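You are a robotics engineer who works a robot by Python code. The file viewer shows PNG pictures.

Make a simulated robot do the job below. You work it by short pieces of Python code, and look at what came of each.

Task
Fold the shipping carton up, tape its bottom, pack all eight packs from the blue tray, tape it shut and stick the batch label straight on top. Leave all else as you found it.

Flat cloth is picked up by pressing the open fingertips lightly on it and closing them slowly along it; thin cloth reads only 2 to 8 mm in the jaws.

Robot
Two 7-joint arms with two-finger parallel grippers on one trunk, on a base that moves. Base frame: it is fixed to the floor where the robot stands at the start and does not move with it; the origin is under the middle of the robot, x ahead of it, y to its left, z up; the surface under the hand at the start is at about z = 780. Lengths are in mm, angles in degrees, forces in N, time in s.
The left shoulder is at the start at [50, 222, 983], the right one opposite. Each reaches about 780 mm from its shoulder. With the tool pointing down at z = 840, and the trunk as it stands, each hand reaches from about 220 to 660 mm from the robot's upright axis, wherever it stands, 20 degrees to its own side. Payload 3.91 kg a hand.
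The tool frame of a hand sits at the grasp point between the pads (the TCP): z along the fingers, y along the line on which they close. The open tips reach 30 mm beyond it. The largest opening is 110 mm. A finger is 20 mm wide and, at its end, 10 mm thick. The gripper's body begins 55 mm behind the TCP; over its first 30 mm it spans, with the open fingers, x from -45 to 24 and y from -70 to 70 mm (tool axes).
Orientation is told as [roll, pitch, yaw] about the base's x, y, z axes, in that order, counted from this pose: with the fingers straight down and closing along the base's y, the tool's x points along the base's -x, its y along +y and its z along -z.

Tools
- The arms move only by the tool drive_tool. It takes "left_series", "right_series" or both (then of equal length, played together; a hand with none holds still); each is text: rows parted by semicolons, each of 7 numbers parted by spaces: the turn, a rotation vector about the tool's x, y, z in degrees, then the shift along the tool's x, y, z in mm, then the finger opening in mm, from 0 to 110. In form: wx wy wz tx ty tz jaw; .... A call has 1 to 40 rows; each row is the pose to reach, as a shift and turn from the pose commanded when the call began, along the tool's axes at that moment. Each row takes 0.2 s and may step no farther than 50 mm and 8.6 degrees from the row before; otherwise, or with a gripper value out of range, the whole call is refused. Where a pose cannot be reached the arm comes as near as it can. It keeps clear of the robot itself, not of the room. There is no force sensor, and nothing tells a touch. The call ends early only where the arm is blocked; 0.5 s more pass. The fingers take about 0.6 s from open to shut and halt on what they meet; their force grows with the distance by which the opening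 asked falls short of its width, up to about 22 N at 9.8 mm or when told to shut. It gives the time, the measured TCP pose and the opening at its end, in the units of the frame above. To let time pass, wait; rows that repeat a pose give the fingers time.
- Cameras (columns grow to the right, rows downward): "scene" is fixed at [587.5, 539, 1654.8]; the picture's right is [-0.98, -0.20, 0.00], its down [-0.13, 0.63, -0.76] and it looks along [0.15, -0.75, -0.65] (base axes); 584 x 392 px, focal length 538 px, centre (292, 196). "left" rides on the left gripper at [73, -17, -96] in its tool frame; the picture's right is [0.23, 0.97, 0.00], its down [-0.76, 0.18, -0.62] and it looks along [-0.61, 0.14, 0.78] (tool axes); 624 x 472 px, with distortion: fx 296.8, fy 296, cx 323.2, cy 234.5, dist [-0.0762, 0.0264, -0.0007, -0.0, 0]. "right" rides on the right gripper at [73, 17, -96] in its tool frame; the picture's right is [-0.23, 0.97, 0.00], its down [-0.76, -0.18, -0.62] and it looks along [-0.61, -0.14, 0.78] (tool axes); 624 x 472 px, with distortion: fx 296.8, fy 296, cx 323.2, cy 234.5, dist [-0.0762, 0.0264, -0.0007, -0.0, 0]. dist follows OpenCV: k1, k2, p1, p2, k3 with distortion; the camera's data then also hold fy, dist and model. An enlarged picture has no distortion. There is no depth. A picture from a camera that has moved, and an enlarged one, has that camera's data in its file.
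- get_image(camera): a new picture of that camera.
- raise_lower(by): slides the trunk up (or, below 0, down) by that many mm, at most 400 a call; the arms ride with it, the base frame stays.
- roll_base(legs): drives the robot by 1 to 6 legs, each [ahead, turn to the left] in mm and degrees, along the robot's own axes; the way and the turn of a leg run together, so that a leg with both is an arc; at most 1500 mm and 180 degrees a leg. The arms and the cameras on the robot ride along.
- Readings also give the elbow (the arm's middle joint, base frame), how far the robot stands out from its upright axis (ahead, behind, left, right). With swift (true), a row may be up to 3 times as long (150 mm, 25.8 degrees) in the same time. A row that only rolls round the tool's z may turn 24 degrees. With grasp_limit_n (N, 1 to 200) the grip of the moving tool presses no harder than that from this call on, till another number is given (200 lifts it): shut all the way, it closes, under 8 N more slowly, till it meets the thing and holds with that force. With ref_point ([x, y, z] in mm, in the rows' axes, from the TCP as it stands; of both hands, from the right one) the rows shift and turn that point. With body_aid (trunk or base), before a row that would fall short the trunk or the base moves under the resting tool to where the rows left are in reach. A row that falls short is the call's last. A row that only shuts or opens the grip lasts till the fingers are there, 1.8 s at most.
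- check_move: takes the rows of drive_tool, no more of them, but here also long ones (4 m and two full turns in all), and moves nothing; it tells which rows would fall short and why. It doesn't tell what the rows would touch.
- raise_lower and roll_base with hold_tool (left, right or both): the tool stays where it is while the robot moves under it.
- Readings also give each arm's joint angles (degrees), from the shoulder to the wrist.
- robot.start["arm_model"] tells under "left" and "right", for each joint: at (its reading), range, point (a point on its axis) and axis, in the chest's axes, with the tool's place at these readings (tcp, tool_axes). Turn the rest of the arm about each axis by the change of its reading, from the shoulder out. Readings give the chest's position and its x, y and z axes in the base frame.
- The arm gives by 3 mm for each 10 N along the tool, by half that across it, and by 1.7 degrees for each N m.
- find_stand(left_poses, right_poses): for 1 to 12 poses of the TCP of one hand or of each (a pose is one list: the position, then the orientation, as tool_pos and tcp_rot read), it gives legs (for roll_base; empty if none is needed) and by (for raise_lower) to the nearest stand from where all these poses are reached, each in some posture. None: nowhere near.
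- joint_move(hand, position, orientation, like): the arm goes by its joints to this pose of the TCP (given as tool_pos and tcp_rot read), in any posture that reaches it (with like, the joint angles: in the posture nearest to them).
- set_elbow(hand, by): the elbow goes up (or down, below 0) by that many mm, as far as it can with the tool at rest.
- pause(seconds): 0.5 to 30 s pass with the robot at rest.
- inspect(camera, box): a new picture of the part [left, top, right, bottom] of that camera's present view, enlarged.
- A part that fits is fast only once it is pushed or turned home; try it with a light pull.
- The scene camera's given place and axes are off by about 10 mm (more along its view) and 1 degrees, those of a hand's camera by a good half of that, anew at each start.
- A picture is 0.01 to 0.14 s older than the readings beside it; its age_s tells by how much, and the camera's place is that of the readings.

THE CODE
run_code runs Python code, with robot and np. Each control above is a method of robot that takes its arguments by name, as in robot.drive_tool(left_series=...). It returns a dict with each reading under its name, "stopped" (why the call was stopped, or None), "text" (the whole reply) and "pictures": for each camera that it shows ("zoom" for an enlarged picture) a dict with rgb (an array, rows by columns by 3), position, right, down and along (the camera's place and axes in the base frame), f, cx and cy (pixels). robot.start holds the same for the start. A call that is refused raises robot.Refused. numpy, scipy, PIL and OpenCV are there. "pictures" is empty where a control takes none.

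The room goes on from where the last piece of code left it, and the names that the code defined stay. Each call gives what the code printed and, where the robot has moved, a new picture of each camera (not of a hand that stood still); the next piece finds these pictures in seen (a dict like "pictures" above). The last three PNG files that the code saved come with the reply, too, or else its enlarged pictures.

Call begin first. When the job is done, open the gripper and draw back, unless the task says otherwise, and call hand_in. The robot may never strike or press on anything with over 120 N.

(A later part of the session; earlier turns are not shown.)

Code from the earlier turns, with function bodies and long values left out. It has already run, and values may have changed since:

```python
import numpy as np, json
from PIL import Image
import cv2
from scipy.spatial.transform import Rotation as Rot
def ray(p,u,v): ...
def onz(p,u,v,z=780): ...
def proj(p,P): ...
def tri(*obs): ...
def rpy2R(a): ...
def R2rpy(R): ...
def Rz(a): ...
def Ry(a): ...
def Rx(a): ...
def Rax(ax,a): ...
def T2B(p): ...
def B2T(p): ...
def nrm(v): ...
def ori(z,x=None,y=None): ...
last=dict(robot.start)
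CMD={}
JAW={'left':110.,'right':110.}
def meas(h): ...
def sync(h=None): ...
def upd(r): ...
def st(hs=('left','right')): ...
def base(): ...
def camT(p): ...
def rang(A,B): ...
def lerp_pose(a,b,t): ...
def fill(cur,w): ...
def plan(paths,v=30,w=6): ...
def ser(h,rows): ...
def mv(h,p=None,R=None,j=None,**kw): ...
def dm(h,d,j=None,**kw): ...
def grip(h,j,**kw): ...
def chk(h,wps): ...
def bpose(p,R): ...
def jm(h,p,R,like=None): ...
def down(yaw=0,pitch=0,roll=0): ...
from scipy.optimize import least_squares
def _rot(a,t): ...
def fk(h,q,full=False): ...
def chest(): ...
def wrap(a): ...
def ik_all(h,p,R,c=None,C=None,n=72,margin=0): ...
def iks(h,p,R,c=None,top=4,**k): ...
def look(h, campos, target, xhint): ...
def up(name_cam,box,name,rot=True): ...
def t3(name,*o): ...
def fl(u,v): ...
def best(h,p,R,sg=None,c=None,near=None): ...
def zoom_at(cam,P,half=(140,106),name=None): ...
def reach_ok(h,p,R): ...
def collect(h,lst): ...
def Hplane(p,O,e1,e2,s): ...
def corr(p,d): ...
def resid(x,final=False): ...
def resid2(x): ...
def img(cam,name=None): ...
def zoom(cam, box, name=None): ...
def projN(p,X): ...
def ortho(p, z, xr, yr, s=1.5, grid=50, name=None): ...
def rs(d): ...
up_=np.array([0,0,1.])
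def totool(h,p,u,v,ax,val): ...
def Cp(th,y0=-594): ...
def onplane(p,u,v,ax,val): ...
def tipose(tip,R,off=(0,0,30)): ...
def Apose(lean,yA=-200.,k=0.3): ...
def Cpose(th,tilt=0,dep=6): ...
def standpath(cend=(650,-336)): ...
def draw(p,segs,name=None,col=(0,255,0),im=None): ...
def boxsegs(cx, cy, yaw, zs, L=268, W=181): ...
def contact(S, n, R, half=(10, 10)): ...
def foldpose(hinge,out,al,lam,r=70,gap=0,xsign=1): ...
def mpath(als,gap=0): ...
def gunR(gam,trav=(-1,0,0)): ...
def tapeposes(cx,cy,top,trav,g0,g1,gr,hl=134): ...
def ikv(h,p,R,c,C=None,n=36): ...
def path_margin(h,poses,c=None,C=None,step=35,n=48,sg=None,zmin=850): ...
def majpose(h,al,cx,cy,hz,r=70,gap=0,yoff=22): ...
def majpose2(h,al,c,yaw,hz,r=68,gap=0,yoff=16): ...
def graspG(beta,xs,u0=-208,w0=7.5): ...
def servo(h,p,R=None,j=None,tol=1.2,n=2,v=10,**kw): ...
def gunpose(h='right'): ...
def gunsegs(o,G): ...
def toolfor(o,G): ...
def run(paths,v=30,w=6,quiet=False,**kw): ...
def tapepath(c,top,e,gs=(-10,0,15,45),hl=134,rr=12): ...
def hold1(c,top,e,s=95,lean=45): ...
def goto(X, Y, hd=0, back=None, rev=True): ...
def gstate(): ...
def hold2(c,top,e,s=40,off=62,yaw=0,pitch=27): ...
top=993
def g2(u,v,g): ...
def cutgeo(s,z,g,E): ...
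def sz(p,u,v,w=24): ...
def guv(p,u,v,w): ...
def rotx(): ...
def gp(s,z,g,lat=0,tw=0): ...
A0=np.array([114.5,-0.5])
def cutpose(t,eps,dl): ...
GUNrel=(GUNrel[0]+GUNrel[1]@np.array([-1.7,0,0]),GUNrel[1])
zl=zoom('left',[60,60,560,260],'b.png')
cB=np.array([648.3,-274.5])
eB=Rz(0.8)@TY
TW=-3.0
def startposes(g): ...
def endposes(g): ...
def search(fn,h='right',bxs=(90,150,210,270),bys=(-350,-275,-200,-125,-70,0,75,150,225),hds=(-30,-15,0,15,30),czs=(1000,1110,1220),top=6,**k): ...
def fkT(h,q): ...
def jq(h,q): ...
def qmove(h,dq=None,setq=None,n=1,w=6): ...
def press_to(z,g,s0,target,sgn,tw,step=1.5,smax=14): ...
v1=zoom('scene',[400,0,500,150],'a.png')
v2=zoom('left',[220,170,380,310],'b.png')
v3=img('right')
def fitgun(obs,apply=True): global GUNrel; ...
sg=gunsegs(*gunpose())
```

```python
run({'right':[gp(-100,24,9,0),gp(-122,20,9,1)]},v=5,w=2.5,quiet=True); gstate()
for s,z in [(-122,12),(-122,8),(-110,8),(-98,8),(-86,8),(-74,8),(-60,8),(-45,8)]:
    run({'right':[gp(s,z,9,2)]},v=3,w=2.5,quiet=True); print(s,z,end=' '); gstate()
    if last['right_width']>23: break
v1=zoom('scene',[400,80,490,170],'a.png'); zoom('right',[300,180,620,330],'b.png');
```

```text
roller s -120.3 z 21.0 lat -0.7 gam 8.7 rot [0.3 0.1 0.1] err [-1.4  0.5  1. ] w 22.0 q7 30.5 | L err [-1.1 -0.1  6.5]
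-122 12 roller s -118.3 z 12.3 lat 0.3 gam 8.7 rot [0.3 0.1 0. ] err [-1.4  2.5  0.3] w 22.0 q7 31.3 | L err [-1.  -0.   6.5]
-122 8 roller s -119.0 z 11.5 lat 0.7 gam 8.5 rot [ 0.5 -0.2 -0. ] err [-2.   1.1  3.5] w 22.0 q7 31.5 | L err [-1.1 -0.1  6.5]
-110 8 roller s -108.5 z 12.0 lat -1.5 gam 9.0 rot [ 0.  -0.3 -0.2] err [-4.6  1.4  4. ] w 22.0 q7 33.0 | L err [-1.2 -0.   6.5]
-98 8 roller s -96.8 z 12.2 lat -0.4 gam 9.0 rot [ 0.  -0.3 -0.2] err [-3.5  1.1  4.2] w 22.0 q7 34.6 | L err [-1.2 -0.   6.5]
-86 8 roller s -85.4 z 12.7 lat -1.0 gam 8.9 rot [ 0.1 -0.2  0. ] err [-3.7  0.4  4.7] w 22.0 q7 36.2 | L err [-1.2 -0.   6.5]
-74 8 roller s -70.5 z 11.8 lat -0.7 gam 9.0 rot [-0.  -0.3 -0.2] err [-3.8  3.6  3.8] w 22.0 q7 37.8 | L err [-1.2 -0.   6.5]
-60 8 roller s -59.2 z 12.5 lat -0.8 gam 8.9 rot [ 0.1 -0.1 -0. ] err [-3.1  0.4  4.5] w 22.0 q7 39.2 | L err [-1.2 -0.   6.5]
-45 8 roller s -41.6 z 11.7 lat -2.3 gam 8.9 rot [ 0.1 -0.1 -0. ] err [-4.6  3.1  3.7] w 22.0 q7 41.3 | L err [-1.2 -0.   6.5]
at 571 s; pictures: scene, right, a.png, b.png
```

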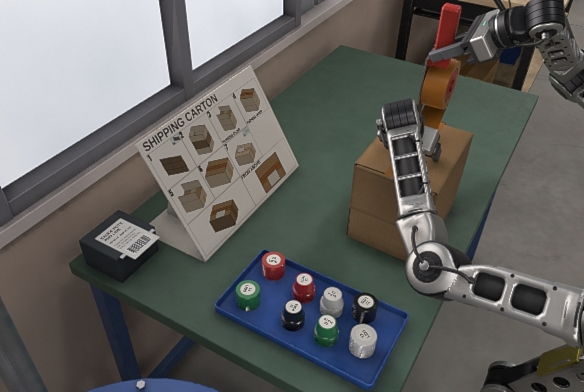

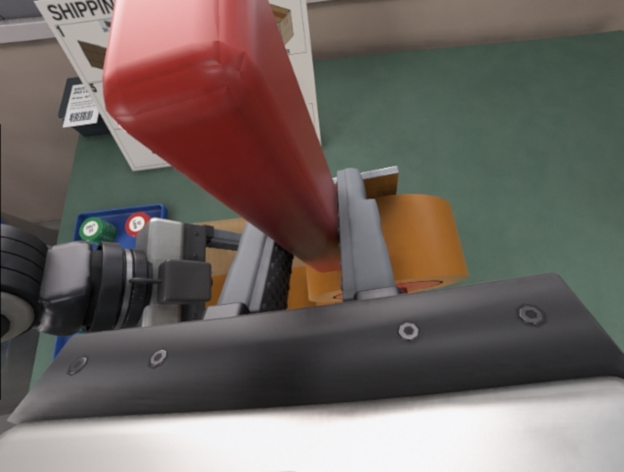

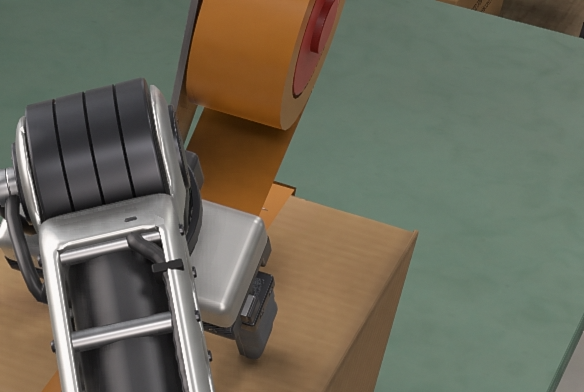

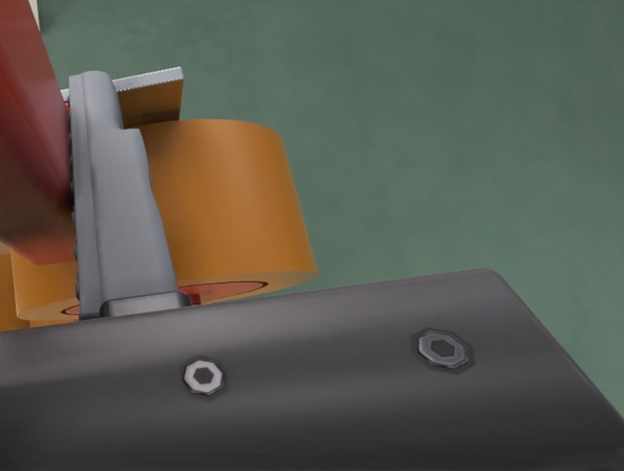

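```python
H2=hold2(cB,993,eB,s=75,off=63,yaw=25,pitch=30); p0,R0l=CMD['left']
mid=lerp_pose((p0,R0l,0),(H2[0],H2[1],0),0.5)[1]
wp=[(p0+[0,6,20],R0l,90),(p0+[-15,60,55],R0l,80),([555,-130,1075],mid,70),(H2[0]+[-30,15,45],H2[1],60),(H2[0]+[0,0,10],H2[1],60)]
if 'every' in chk('left',wp+[H2])['text']: run({'left':wp},v=12,w=4)
ez=B2T(last['left_elbow'])[2]
if ez>990: upd(robot.set_elbow(hand='left',by=float(965-ez))); st('left')
mv('left',H2[0]+[0,0,-6],v=3)
for G in (55,60,65,70,75):
    print(G,end=' '); chk('right',[gp(s,z,g,0,t) for s,z,g,t in [(0,10,9,0),(60,10,9,0),(120,10,15,0),(134,12,30,0),(136,12,G*0.8,0),(143,6,G,TW),(143,-10,G,TW),(143,-45,G,TW)]])
```

```text
every row is in reach
left p [ 560.  -189.9 1024.5] err [-0.5 -0.2 -2.2] aerr 0.2 z [0.79, -0.36, -0.5] x [-0.46, 0.2, -0.87] w 60.4 q [53, -2, -68, 116, 3, -96, 55] elb [444, 124, 971]
left p [ 558.5 -191.6 1015.9] err [-2.1 -1.8  5.2] aerr 1.4 z [0.8, -0.37, -0.48] x [-0.44, 0.2, -0.88] w 60.2 q [51, -1, -70, 116, 0, -94, 56] elb [436, 129, 967]
55 every row is in reach
60 every row is in reach
65 right hand would fall short: row 6, 7, 8 (row 6: joint 2, 6 at its end (1 is at the shoulder); short by 11.0 mm and 2.0 degrees; no clear posture reaches the last pose from here; it does with the tool turned by [12.0, 8.0, 5.0] degrees about the base axes; with body_aid the robot looks for a place from which the rows are in reach)
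70 right hand would fall short: row 6, 7, 8 (row 6: joint 2, 6 at its end (1 is at the shoulder); short by 27.0 mm and 6.0 degrees; no clear posture reaches the last pose from here; it does with the tool turned by [7.0, 2.0, 13.0] degrees about the base axes; with body_aid the robot looks for a place from which the rows are in reach)
75 right hand would fall short: row 6, 7, 8 (row 6: joint 2, 6 at its end (1 is at the shoulder); short by 43.0 mm and 11.0 degrees; no clear posture reaches the last pose from here; it does with the tool turned by [24.0, 17.0, 7.0] degrees about the base axes; with body_aid the robot looks for a place from which the rows are in reach)
at 579 s; pictures: scene, left
```

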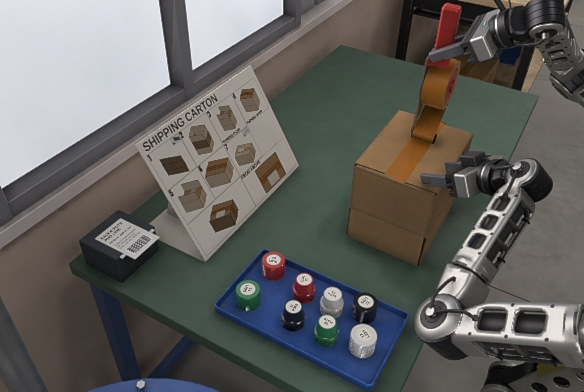

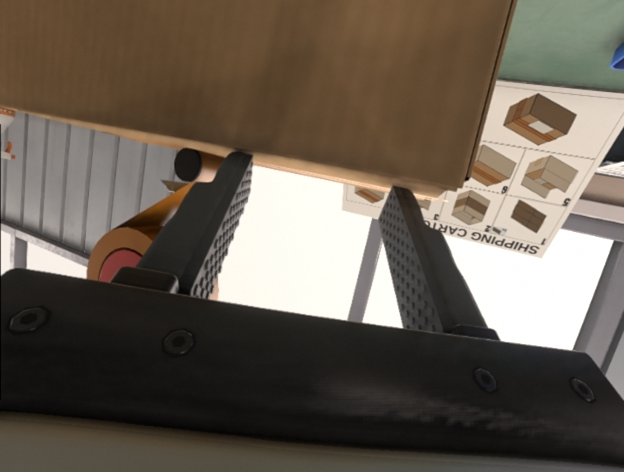

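```python
for s,z,g in [(-20,8,9),(20,8,9),(60,8,9),(95,8,10),(122,8,12)]:
    run({'right':[gp(s,z,g,3)]},v=5,w=2.5,quiet=True); print(s,z,end=' '); gstate()
    assert last['right_width']<23
run({'right':[gp(132,11,25,2),gp(140,13,45,1,-1),gp(150,6,60,1,TW),gp(152,-14,60,1,TW)]},v=5,w=2.5,quiet=True); gstate()
zl=zoom('left',[390,95,560,235],'a.png'); draw(zl,gunsegs(*gunpose()),'b.png')
G=gunpose()[1]; print('roller axis',np.round(G[:,2],3))
```

```text
-20 8 roller s -18.8 z 12.4 lat 0.5 gam 8.9 rot [ 0.1  0.  -0.1] err [-2.5  1.   4.4] w 22.0 q7 44.0 | L err [-2.2 -1.8  5.2]
20 8 roller s 21.3 z 12.7 lat 0.2 gam 8.9 rot [ 0.1 -0.1 -0.1] err [-3.   0.8  4.7] w 22.0 q7 51.8 | L err [-2.3 -1.8  5.2]
60 8 roller s 61.1 z 13.1 lat 0.2 gam 8.9 rot [ 0.1 -0.2 -0. ] err [-3.4  0.7  5.1] w 22.0 q7 59.2 | L err [-2.3 -1.6  5.2]
95 8 roller s 96.8 z 12.0 lat 0.5 gam 9.6 rot [ 0.5 -0.1 -0. ] err [-3.   0.1  4. ] w 22.0 q7 63.6 | L err [-2.4 -1.7  5.2]
122 8 roller s 127.5 z 11.7 lat -2.2 gam 11.3 rot [ 0.7 -0.1  0.1] err [-5.6  2.9  3.8] w 22.0 q7 68.9 | L err [-2.1 -1.7  5.2]
!! right hand out of reach, approached as far as the arm can : row 3 (row 3: joint 2, 6 at its end (1 is at the shoulder); short by 6.0 mm and 0.0 degrees)
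right p [ 645.3   35.6 1132.8] err [0. 0. 0.] aerr 0.0 z [0.81, -0.5, -0.3] x [0.59, 0.69, 0.43] w 22.0 q [107, -24, -98, 66, -137, 115, 43] elb [457, -155, 1217]
Traceback (most recent call last):
  File "code128", line 5, in <module>
    run({'right':[gp(132,11,25,2),gp(140,13,45,1,-1),gp(150,6,60,1,TW),gp(152,-14,60,1,TW)]},v=5,w=2.5,quiet=True); gstate()
    ~~~^^^^^^^^^^^^^^^^^^^^^^^^^^^^^^^^^^^^^^^^^^^^^^^^^^^^^^^^^^^^^^^^^^^^^^^^^^^^^^^^^^^^^^^^^^^^^^^^^^^^^^^^^^^
  File "code72", line 16, in run
    raise RuntimeError('move ended early')
RuntimeError: move ended early
at 597 s; pictures: scene, right
```

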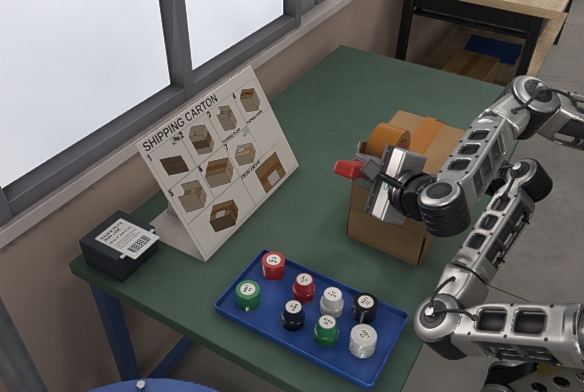

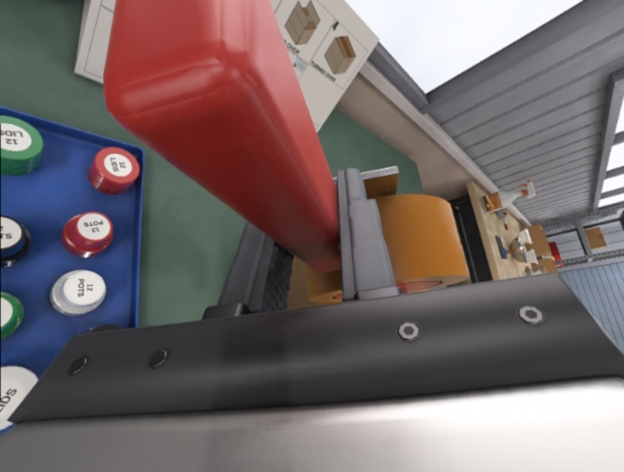

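```python
run({'right':[gp(138,22,45,1,0)]},v=5,w=2.5)
c,C=chest()
def wallposes(G): return [gp(s,z,g,0,t) for s,z,g,t in [(138,22,45,0),(152,6,G,TW),(152,-20,G,TW),(142,-45,G,TW),(150,-68,45,5)]]
for dx in (0,-40,40):
  for hd in (0,8,16,24):
    print(dx,hd,[round(path_margin('right',wallposes(G),c+[dx,0,0],Rz(hd),step=50,sg=1)[0]) for G in (60,68,76)],round(path_margin('left',[H2],c+[dx,0,0],Rz(hd),sg=-1)[0]))
```

```text
right p [ 637.1  -16.2 1183.9] err [-1.1 -0.7  0.5] aerr 0.5 z [0.84, -0.37, -0.4] x [0.54, 0.6, 0.59] w 22.0 q [126, -9, -103, 85, -114, 102, 60] elb [440, -227, 1311]
0 0 [-1, -1, -1] 27
0 8 [4, -1, -1] 20
0 16 [9, 5, 1] 13
0 24 [12, 8, 5] 6
-40 0 [-1, -1, -1] 29
-40 8 [6, 2, -1] 21
-40 16 [10, 6, 3] 13
-40 24 [11, 10, 6] 5
40 0 [-1, -1, -1] 23
40 8 [2, -1, -1] 18
40 16 [6, 1, -1] 11
40 24 [10, 6, 2] 5
at 601 s; pictures: scene, right
```

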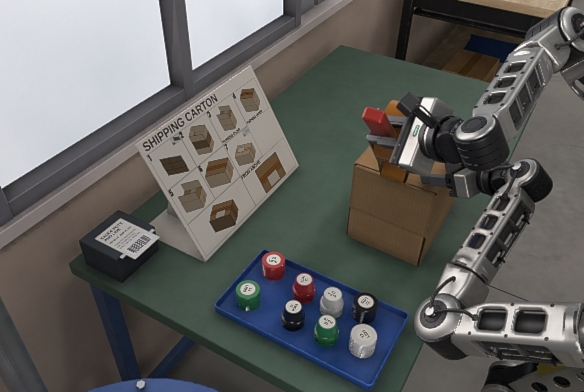

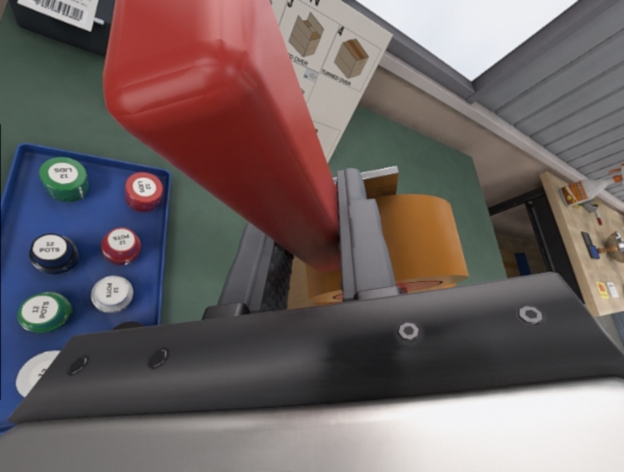

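```python
mv('left',H2[0]+[0,0,12],v=4,quiet=True)
r=upd(robot.roll_base(legs=[[0,18]],hold_tool='both')); sync(); base(); st()
mv('left',H2[0]+[0,0,8],H2[1],v=4,quiet=True); mv('left',H2[0]+[0,0,-6],v=3)
for G in (65,70,75): print(G,end=' '); chk('right',wallposes(G))
```

```text
base T [149.9 -70.2] hd 18.0 chest [ 153.4  -70.4 1144.2] trunk [-386.0, 96.0] out [508.0, 293.0, 293.0, 315.0] t 605.5
left p [ 559.8 -190.9 1026.9] err [0. 0. 0.] aerr 0.0 z [0.79, -0.36, -0.5] x [-0.45, 0.21, -0.87] w 60.2 q [54, -16, -73, 103, 7, -85, 50] elb [381, 130, 986]
right p [ 637.2  -18.6 1184.6] err [0. 0. 0.] aerr 0.0 z [0.84, -0.37, -0.4] x [0.55, 0.6, 0.59] w 22.0 q [128, 11, -107, 102, -111, 112, 68] elb [506, -230, 1324]
left p [ 558.2 -190.7 1017.3] err [-2.4 -1.   6.6] aerr 1.0 z [0.8, -0.36, -0.48] x [-0.44, 0.2, -0.87] w 60.2 q [52, -16, -75, 103, 5, -83, 51] elb [377, 129, 977]
65 every row is in reach
70 every row is in reach
75 every row is in reach
at 607 s; pictures: scene
```

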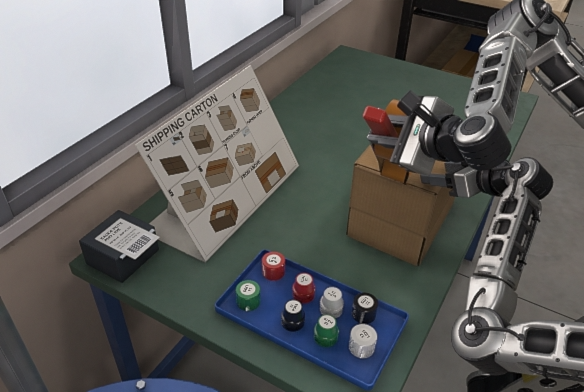

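```python
run({'right':[gp(145,18,60,1,-1),gp(152,4,75,1,TW),gp(152,-12,75,1,TW)]},v=5,w=2.5,quiet=True); gstate()
s=press_to(-12,75,152,0.85,-1,TW,step=2,smax=18); SW=s
zl=zoom('left',[390,95,560,235],'a.png'); draw(zl,gunsegs(*gunpose()),'b.png'); st('right')
```

```text
roller s 152.2 z -11.2 lat 2.5 gam 74.9 rot [ 0.  -0.1  0.3] err [0.4 0.2 1. ] w 22.0 q7 54.5 | L err [-2.6 -1.   6.6]
150.0:0.05 148.0:-0.03 146.0:0.13 144.0:-0.03 142.0:0.05 140.0:-0.03 138.0:0.11 136.0:0.48 134.0:0.76 
roller s 139.2 z -13.7 lat -0.2 gam 74.2 rot [ 0.8 -0.1  0.3] err [-1.4  4.1  0.8] w 22.0 q7 57.6 | L err [-2.6 -0.5  6.6]
right p [ 644.9   52.9 1067. ] err [-1.4  4.1  0.8] aerr 0.8 z [0.81, -0.56, -0.17] x [0.58, 0.78, 0.23] w 22.0 q [116, -18, -130, 78, -108, 111, 58] elb [480, -83, 1252]
at 619 s; pictures: scene, right, a.png, b.png
```

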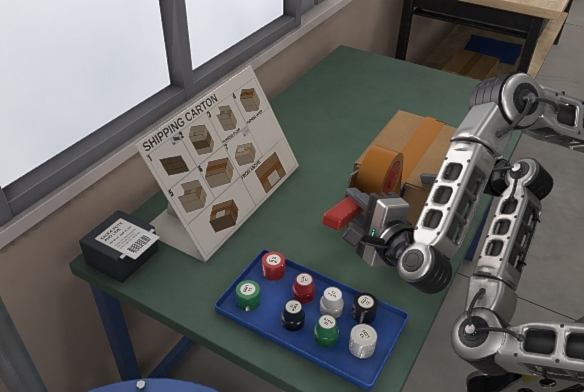

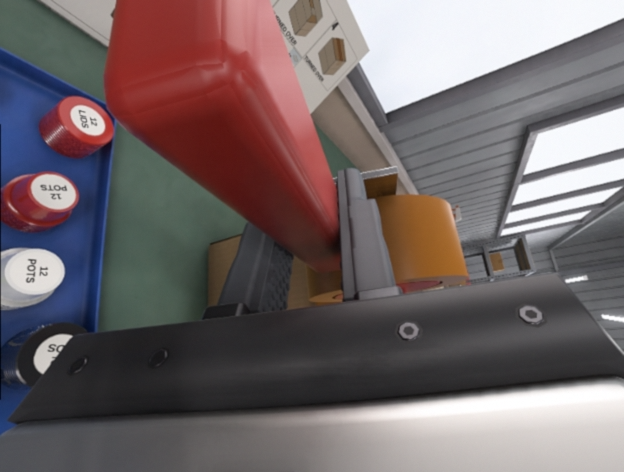

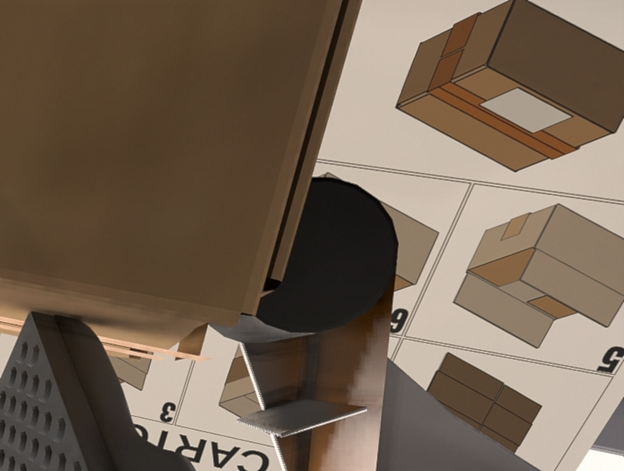

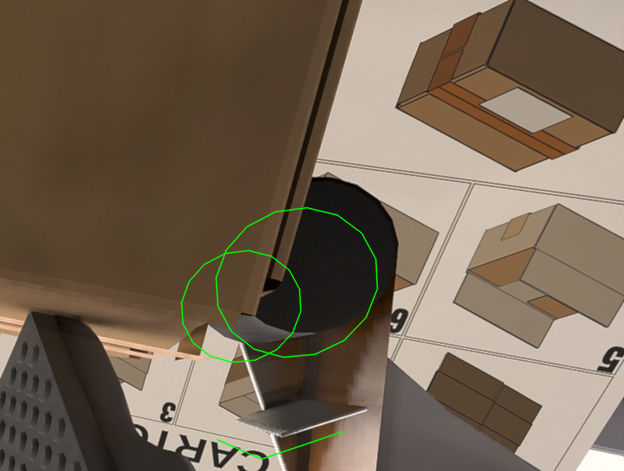

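```python
import inspect as _i
st()
print(gstate())
img('scene','s.png'); img('left','l.png'); img('right','r.png')
```

```text
left p [ 557.9 -190.3 1017.3] err [-2.6 -0.5  6.6] aerr 1.1 z [0.8, -0.36, -0.48] x [-0.44, 0.2, -0.88] w 60.2 q [53, -16, -75, 104, 5, -84, 51] elb [377, 129, 977]
right p [ 644.9   52.9 1067. ] err [-1.4  4.1  0.8] aerr 0.8 z [0.81, -0.56, -0.17] x [0.58, 0.78, 0.23] w 22.0 q [116, -18, -130, 78, -108, 111, 58] elb [480, -83, 1252]
roller s 139.2 z -13.7 lat -0.2 gam 74.2 rot [ 0.8 -0.1  0.3] err [-1.4  4.1  0.8] w 22.0 q7 57.6 | L err [-2.6 -0.5  6.6]
None
at 619 s; pictures: s.png, l.png, r.png
```

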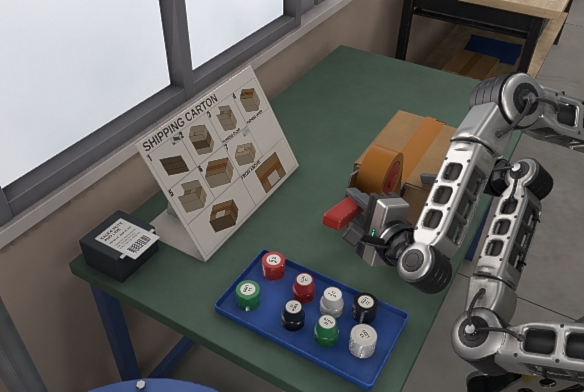

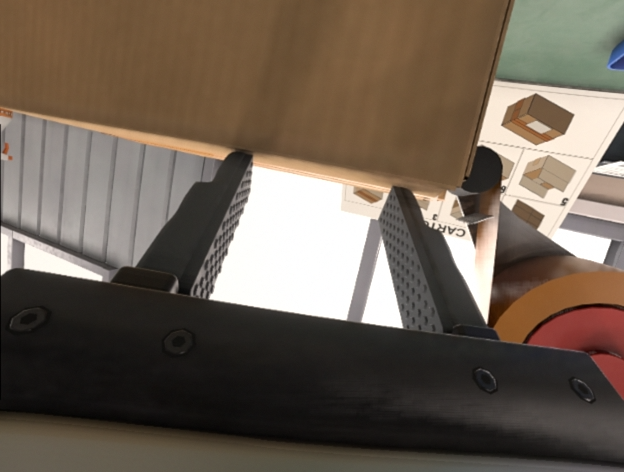

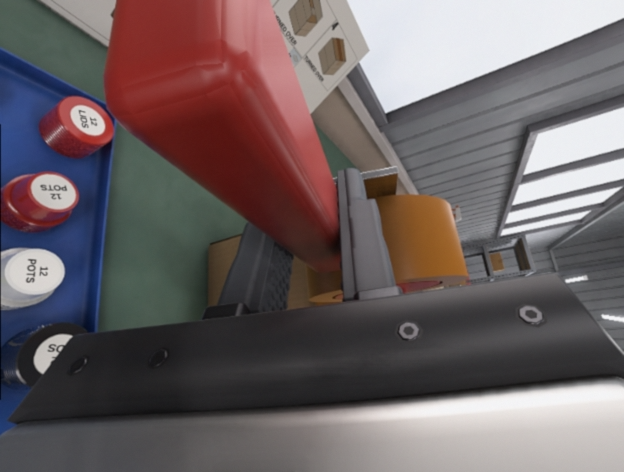

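```python
print(cB,eB,top,TW,SW,A0)
print(CMD['right'][0], JAW)
p,R=gp(134,-12,75,0,TW)[:2]
print(gp(134,-12,75,0,TW))
zoom('left',[400,50,600,230],'z.png')
```

```text
[ 648.3 -274.5] [-0.  1.  0.] 993 -3.0 134 [114.5  -0.5]
[ 646.3   48.8 1066.2] {'left': 60.0, 'right': 0.0}
(array([ 646.3,   48.8, 1066.2]), array([[ 0.6,  0. ,  0.8],
       [ 0.8, -0.3, -0.6],
       [ 0.2,  1. , -0.2]]))
at 619 s; pictures: z.png
```

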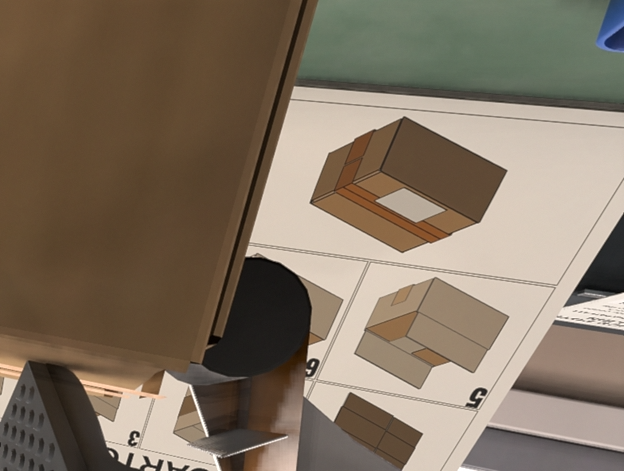

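```python
for z in [-18,-24,-30,-36,-42]:
    run({'right':[gp(133.5,z,75,0,TW)]},v=3,quiet=True); gstate()
zoom('left',[400,30,620,230],'z.png')
```

```text
roller s 137.5 z -21.5 lat 2.0 gam 74.2 rot [ 0.8 -0.1  0.3] err [ 0.8  2.9 -1. ] w 22.0 q7 58.1 | L err [-2.7 -0.7  6.6]
roller s 137.6 z -26.4 lat 0.9 gam 74.3 rot [ 0.7 -0.1  0.2] err [ 0.1  3.1 -0.2] w 22.0 q7 58.4 | L err [-2.7 -0.7  6.6]
roller s 139.4 z -32.1 lat -0.3 gam 74.1 rot [ 0.8 -0.2  0.3] err [-1.7  4.6  0.7] w 22.0 q7 59.2 | L err [-2.7 -0.7  6.6]
roller s 137.4 z -39.7 lat -0.4 gam 74.1 rot [ 0.8 -0.2  0.3] err [-1.7  2.6 -0.9] w 22.0 q7 59.8 | L err [-2.6 -0.6  6.6]
roller s 138.0 z -46.3 lat -0.3 gam 74.1 rot [ 0.8 -0.2  0.3] err [-1.6  3.3 -1.5] w 22.0 q7 60.3 | L err [-2.7 -0.7  6.6]
at 623 s; pictures: scene, right, z.png
```

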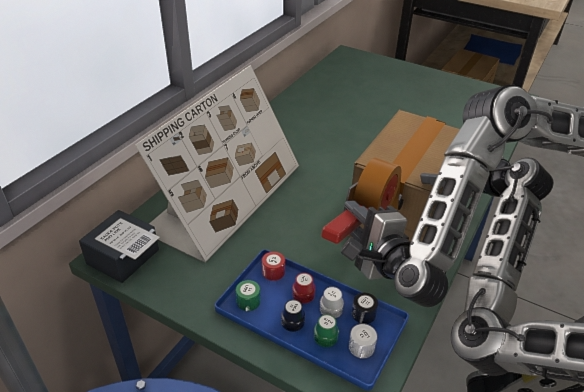

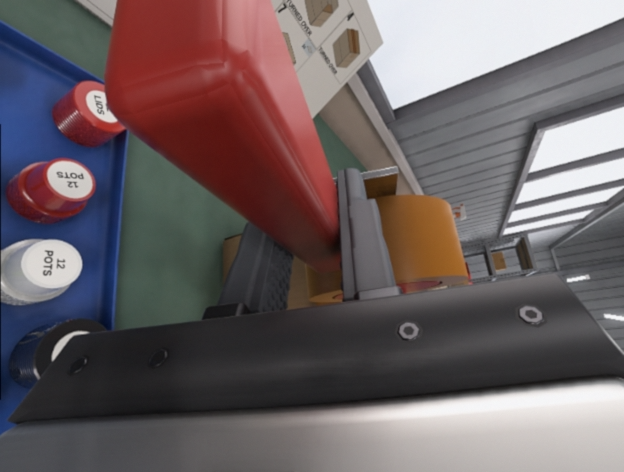

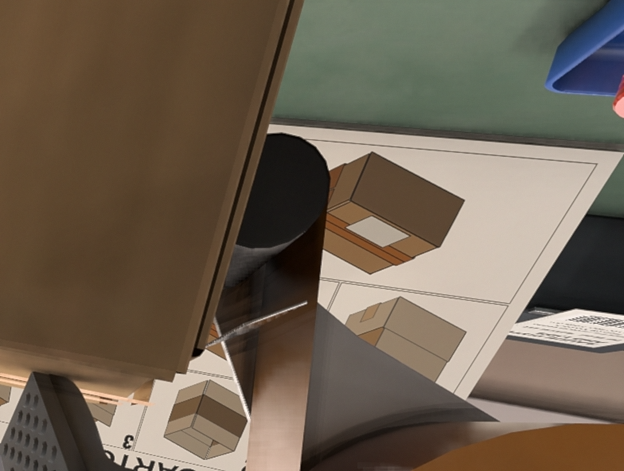

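```python
run({'right':[gp(156,-42,75,0,TW)]},v=5,quiet=True); gstate()
zoom('left',[400,30,620,230],'z.png')
zoom('scene',[320,100,460,240],'z2.png')
```

```text
roller s 157.4 z -43.3 lat -0.1 gam 74.9 rot [0.1 0.  0.1] err [-0.5  1.2 -0.9] w 22.0 q7 56.2 | L err [-2.6 -1.1  6.6]
at 624 s; pictures: scene, right, z.png, z2.png
```

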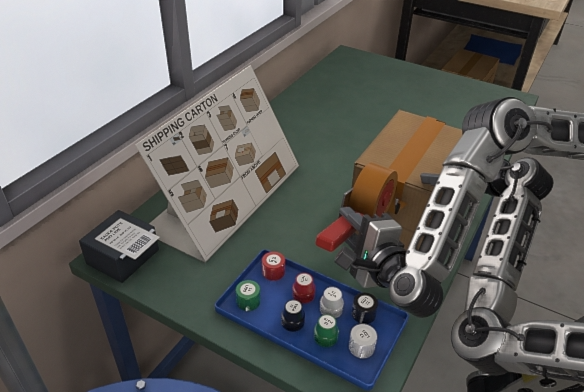

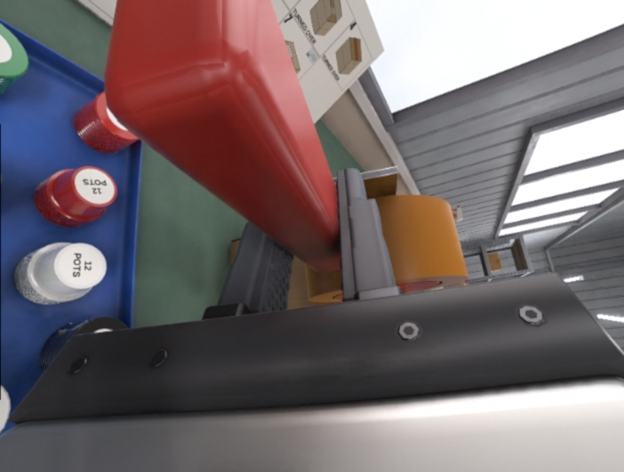

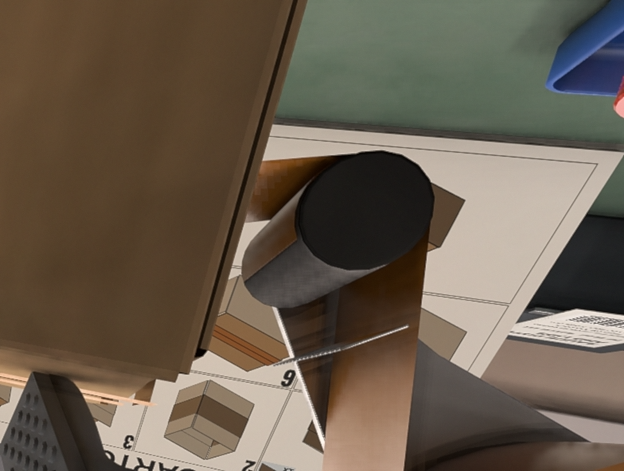

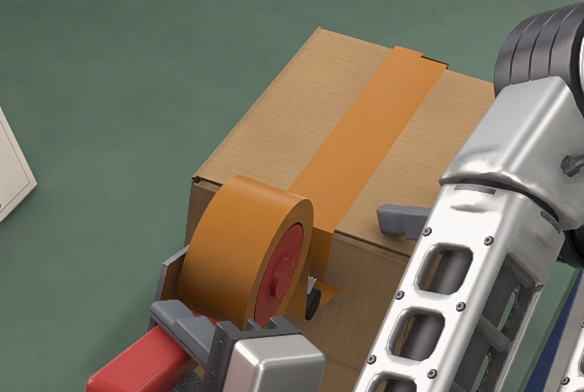

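```python
pz=zoom('left',[430,50,610,280],'z.png')
print(pz['rgb'].shape)
pl=img('left'); draw(pl,gunsegs(*gunpose()),'l.png') if len(_i.signature(gunsegs).parameters)>=2 else None
```

```text
(471, 624, 3)
at 624 s; pictures: z.png, l.png
```

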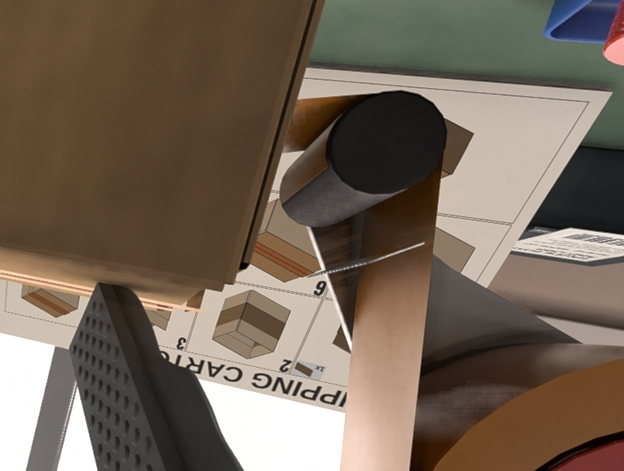

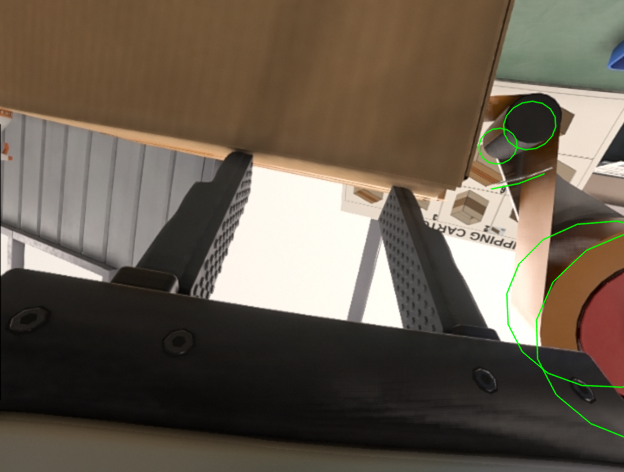

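```python
for nm,uv,w in [('span near a',(303,97),24),('span near b',(390,91),24),('roller c',(387,142),27.5),('blade near',(425,243),26),('blade far',(307,277),-24),('span far a',(283,153),-24)]:
    print(nm,sz(pz,*uv,w))
ps=zoom('scene',[365,170,425,230],'z2.png')
gstate()
```

```text
span near a [139.8 -56.2]
span near b [158.2 -59.7]
roller c [160. -47.]
blade near [174.7 -25.8]
blade far [162.  -19.2]
span far a [144.5 -56.6]
roller s 157.4 z -43.3 lat -0.1 gam 74.9 rot [0.1 0.  0.1] err [-0.5  1.2 -0.9] w 22.0 q7 56.2 | L err [-2.6 -1.1  6.6]
at 624 s; pictures: z2.png
```

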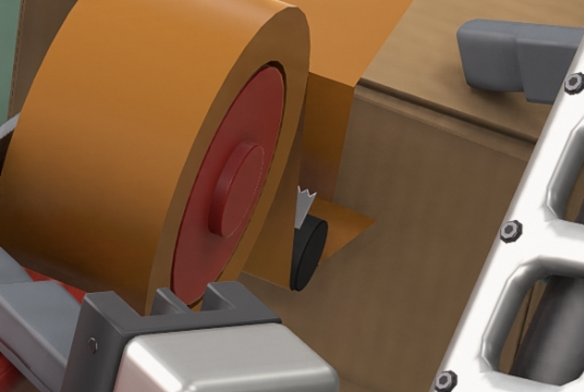

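```python
wp=[gp(153,-60,68,0,0),gp(148,-76,58,0,5),gp(146,-77,52,0,5)]
chk('right',wp+[gp(143,-78,42,0,5)])
run({'right':wp},v=6,w=3,quiet=True); gstate()
pz=zoom('left',[430,20,610,250],'z.png')
ps=zoom('scene',[355,160,435,240],'z2.png')
```

```text
every row is in reach
roller s 147.1 z -77.1 lat -2.4 gam 51.9 rot [0.  0.1 0.2] err [-2.6  0.9 -0. ] w 22.0 q7 80.9 | L err [-2.6 -1.1  6.6]
at 627 s; pictures: scene, right, z.png, z2.png
```

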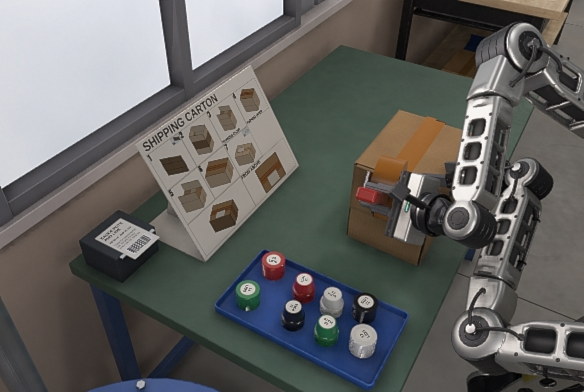

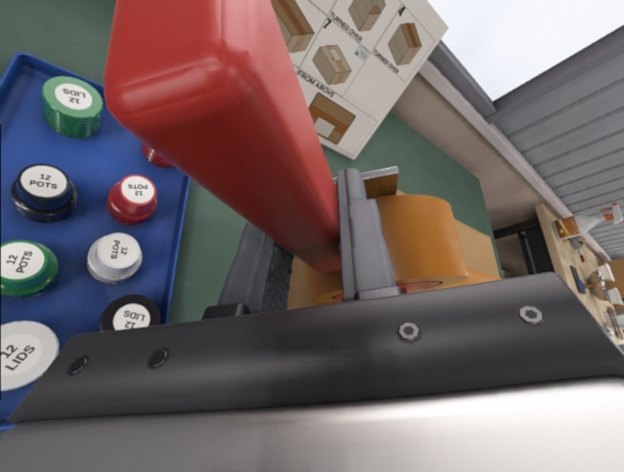

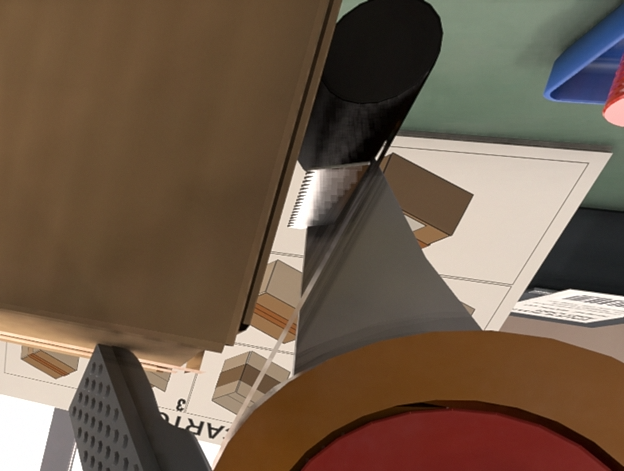

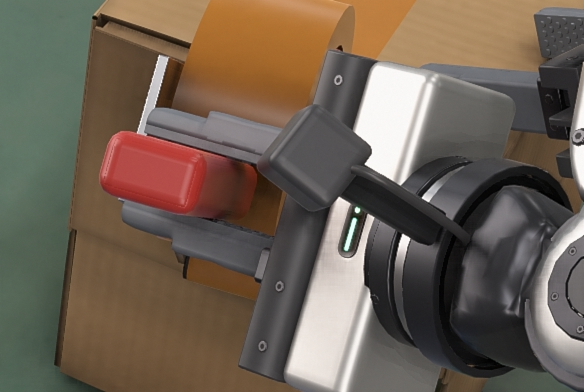

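```python
for s,z,g in [(145,-77,48),(144,-77,45),(144,-77,43),(143.5,-77,41)]:
    run({'right':[gp(s,z,g,0,5)]},v=3,w=1.5,quiet=True); gstate()
    if abs(rotx())>0.5 or last['right_width']>22.4: break
pz=zoom('left',[430,20,610,250],'z.png')
ps=zoom('scene',[355,160,435,240],'z2.png')
```

```text
roller s 146.9 z -77.0 lat -1.3 gam 47.9 rot [-0.  -0.1  0.1] err [-1.7  1.9 -0.1] w 22.0 q7 83.2 | L err [-2.7 -1.1  6.6]
roller s 145.0 z -76.6 lat -1.2 gam 44.9 rot [-0.  -0.  -0.1] err [-1.2  1.   0.3] w 22.0 q7 84.7 | L err [-2.6 -1.   6.6]
roller s 144.0 z -75.9 lat -0.3 gam 43.1 rot [-0.2 -0.   0.1] err [-0.6  0.5  0.7] w 22.0 q7 85.6 | L err [-2.6 -1.1  6.6]
roller s 146.1 z -77.0 lat -0.0 gam 40.5 rot [ 0.4 -0.1  0.1] err [-0.7  1.3  0.7] w 22.0 q7 86.8 | L err [-2.6 -0.9  6.6]
at 632 s; pictures: scene, right, z.png, z2.png
```

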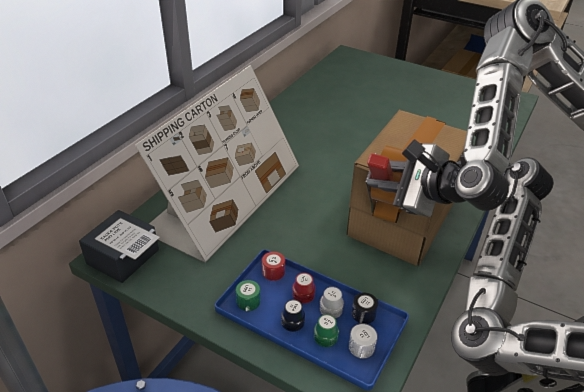

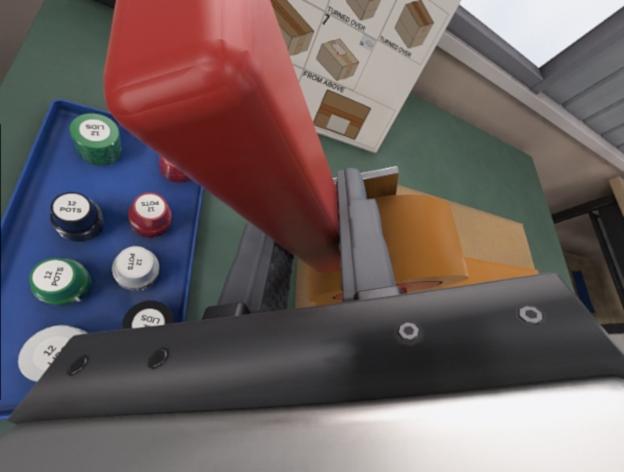

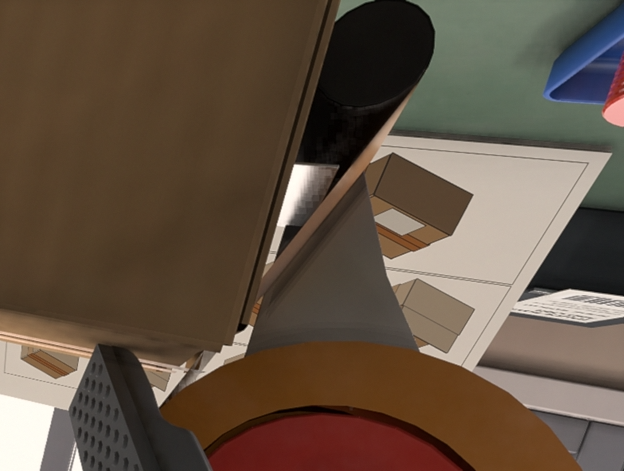

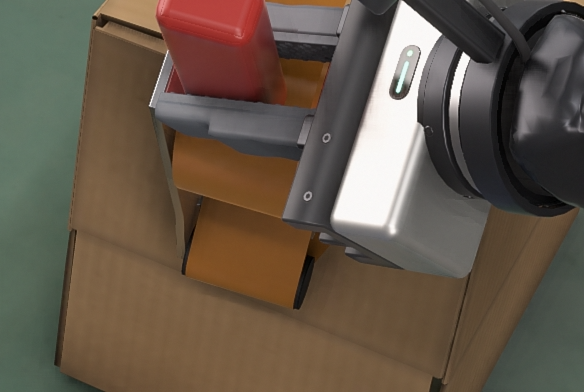

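```python
run({'right':[gp(158,-74,50,0,5)]},v=5,w=3,quiet=True); gstate()
pz=zoom('left',[430,20,610,250],'z.png')
ps=zoom('scene',[355,160,435,240],'z2.png')
```

```text
roller s 159.8 z -73.9 lat 0.4 gam 49.8 rot [ 0.1 -0.1  0. ] err [-0.1  1.7  0.1] w 22.0 q7 80.7 | L err [-2.6 -1.   6.6]
at 634 s; pictures: scene, right, z.png, z2.png
```

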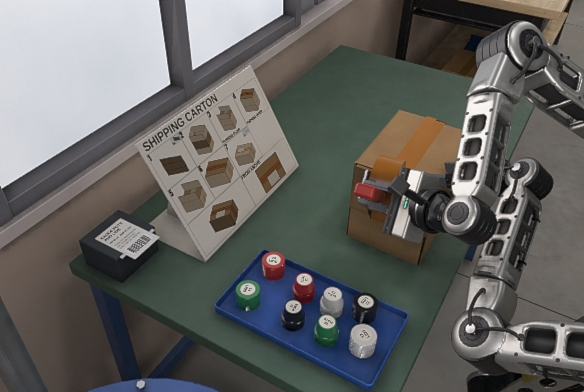

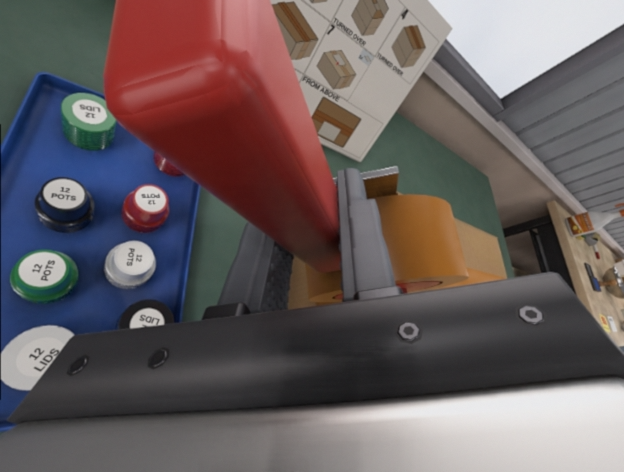

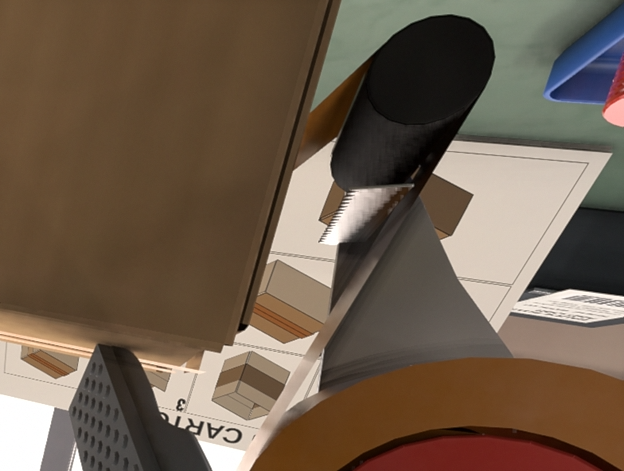

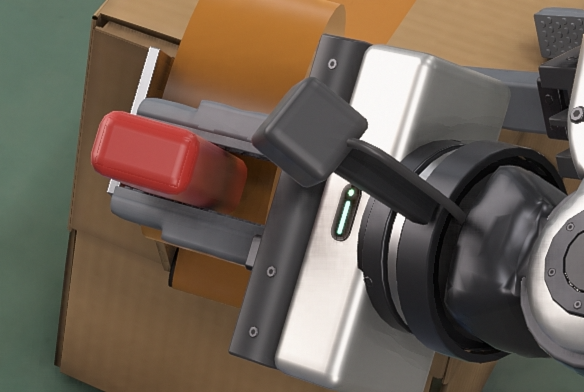

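```python
print(H2[0], CMD['left'][0])
p0,R0_=CMD['left']
H3=hold2(cB,top,eB,s=98,off=63,yaw=33,pitch=30)
print(H3[0], H3[0]+H3[1]@np.array([73,-17,-96.]))
chk('left',[(p0+[0,0,20],R0_,60),(H3[0]+[0,0,15],H3[1],20)])
run({'left':[(p0+[0,0,20],R0_,60)]},v=5,quiet=True)
run({'left':[(H3[0]+[0,0,14],H3[1],20)]},v=8,w=3)
pz=img('left','l.png')
```

```text
[ 560.6 -189.7 1016.7] [ 560.6 -189.7 1010.7]
[ 562.  -163.5 1016.7] [ 451.7 -114.2 1001.4]
every row is in reach
left p [ 562.1 -163.2 1031.9] err [0.2 0.3 1.2] aerr 0.3 z [0.73, -0.46, -0.5] x [-0.42, 0.27, -0.87] w 20.5 q [54, -9, -70, 109, 15, -80, 42] elb [380, 169, 980]
at 636 s; pictures: scene, left, l.png
```

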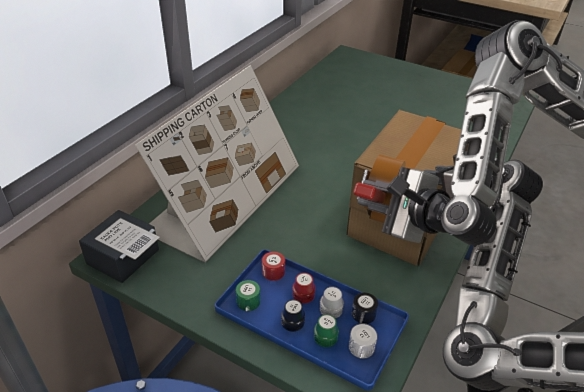

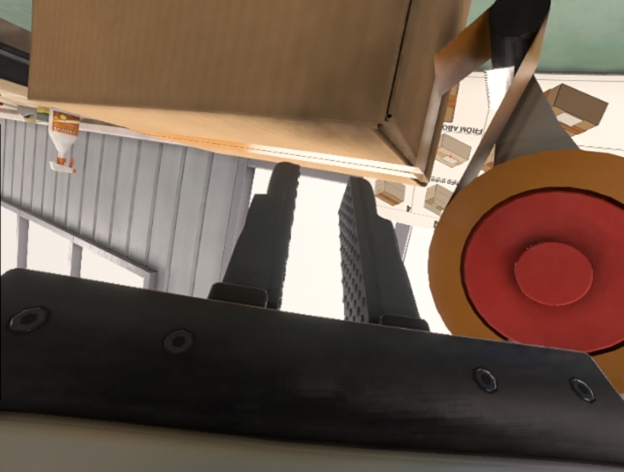

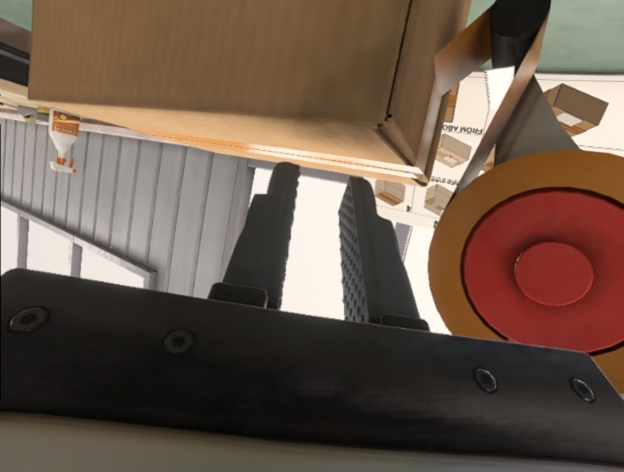

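```python
run({'left':[(H3[0]+[0,0,-3.5],H3[1],20)]},v=4,w=3)
pz=zoom('left',[380,0,580,220],'z.png')
```

```text
left p [ 561.4 -164.8 1017.2] err [-0.6 -1.2  4. ] aerr 0.4 z [0.73, -0.47, -0.5] x [-0.42, 0.27, -0.87] w 20.5 q [52, -8, -71, 109, 14, -77, 42] elb [375, 172, 974]
at 637 s; pictures: scene, left, z.png
```

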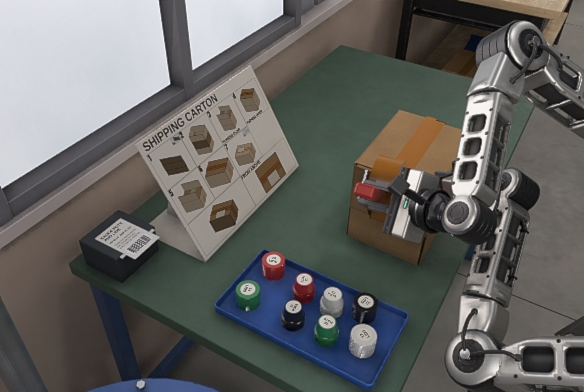

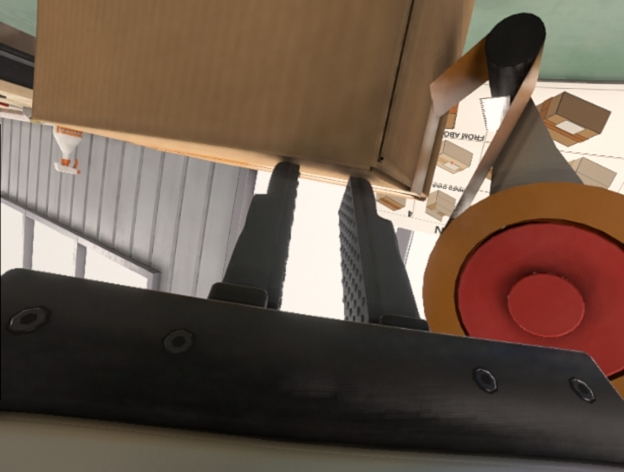

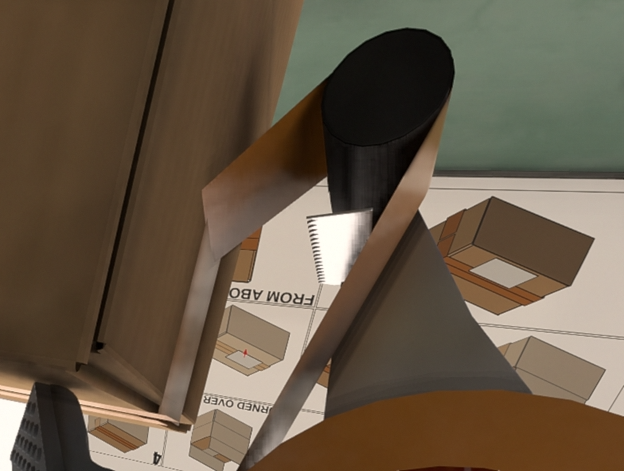

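```python
def szl(p,u,v,lat):
    O,d=ray(p,u,v); n=np.cross(eB,up_); c=np.array([cB[0],cB[1],top]); X=O+d*((c+n*lat-O)@n)/(d@n); r=X-c; return np.round(np.array([r@eB,r[2]]),1)
print(np.cross(eB,up_))
pz2=zoom('left',[400,60,500,210],'z2.png')
for nm,uv,lat in [('tape top near',(158,412),-24),('tape top far',(183,420),24),('stuck near',(205,225),-24),('span near',(203,189),-24),('span far',(215,258),24),('wall near corner',(80,365),-90),('wall far corner',(192,428),90)]:
    print(nm,szl(pz,*uv,lat))
for nm,uv,w in [('roller c',(388,87),27.5),('blade near',(307,216),26),('blade far',(320,282),-24)]:
    print(nm,sz(pz,*uv,w))
o,G=gunpose(); 
for nm,q in [('roller near',(0,0,27.5)),('blade near',(-10.1,26,26)),('blade far',(-10.1,26,-24)),('hub',(-105.3,60.8,24))]:
    r=o+G@np.array(q)-[cB[0],cB[1],top]; print('model',nm,r@eB,r[2])
pl=img('left')
pts=np.array([sz(pl,u,v,24) for u,v in [(423,290),(430,255),(450,222),(490,194),(540,183),(590,188),(620,200)]]); print(pts)
A=np.c_[2*pts,np.ones(len(pts))]; x=np.linalg.lstsq(A,(pts**2).sum(1),rcond=None)[0]; print(x[:2],np.sqrt(x[2]+x[:2]@x[:2]))
```

```text
[ 1.  0. -0.]
tape top near [129.9   0.6]
tape top far [129.3  -1.1]
stuck near [130.1 -46.5]
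span near [127.5 -55. ]
span far [126.6 -53.3]
wall near corner [128.7  -0.7]
wall far corner [123.9  -1.9]
roller c [161.4 -75.9]
blade near [152.4 -49.5]
blade far [158.1 -49. ]
model roller near 157.33143925307422 -75.09334725146493
model blade near 148.46964731366018 -48.69675226116476
model blade far 153.0235194285132 -48.52274371300132
model hub 198.7993505565036 39.26107203941001
[[148.8  50.4]
 [147.6  31.2]
 [153.   12.1]
 [167.5  -5.2]
 [186.3 -13.8]
 [204.3 -14.8]
 [214.9 -11.7]]
[197.7  35.8] 50.77449980310504
at 637 s; pictures: z2.png
```

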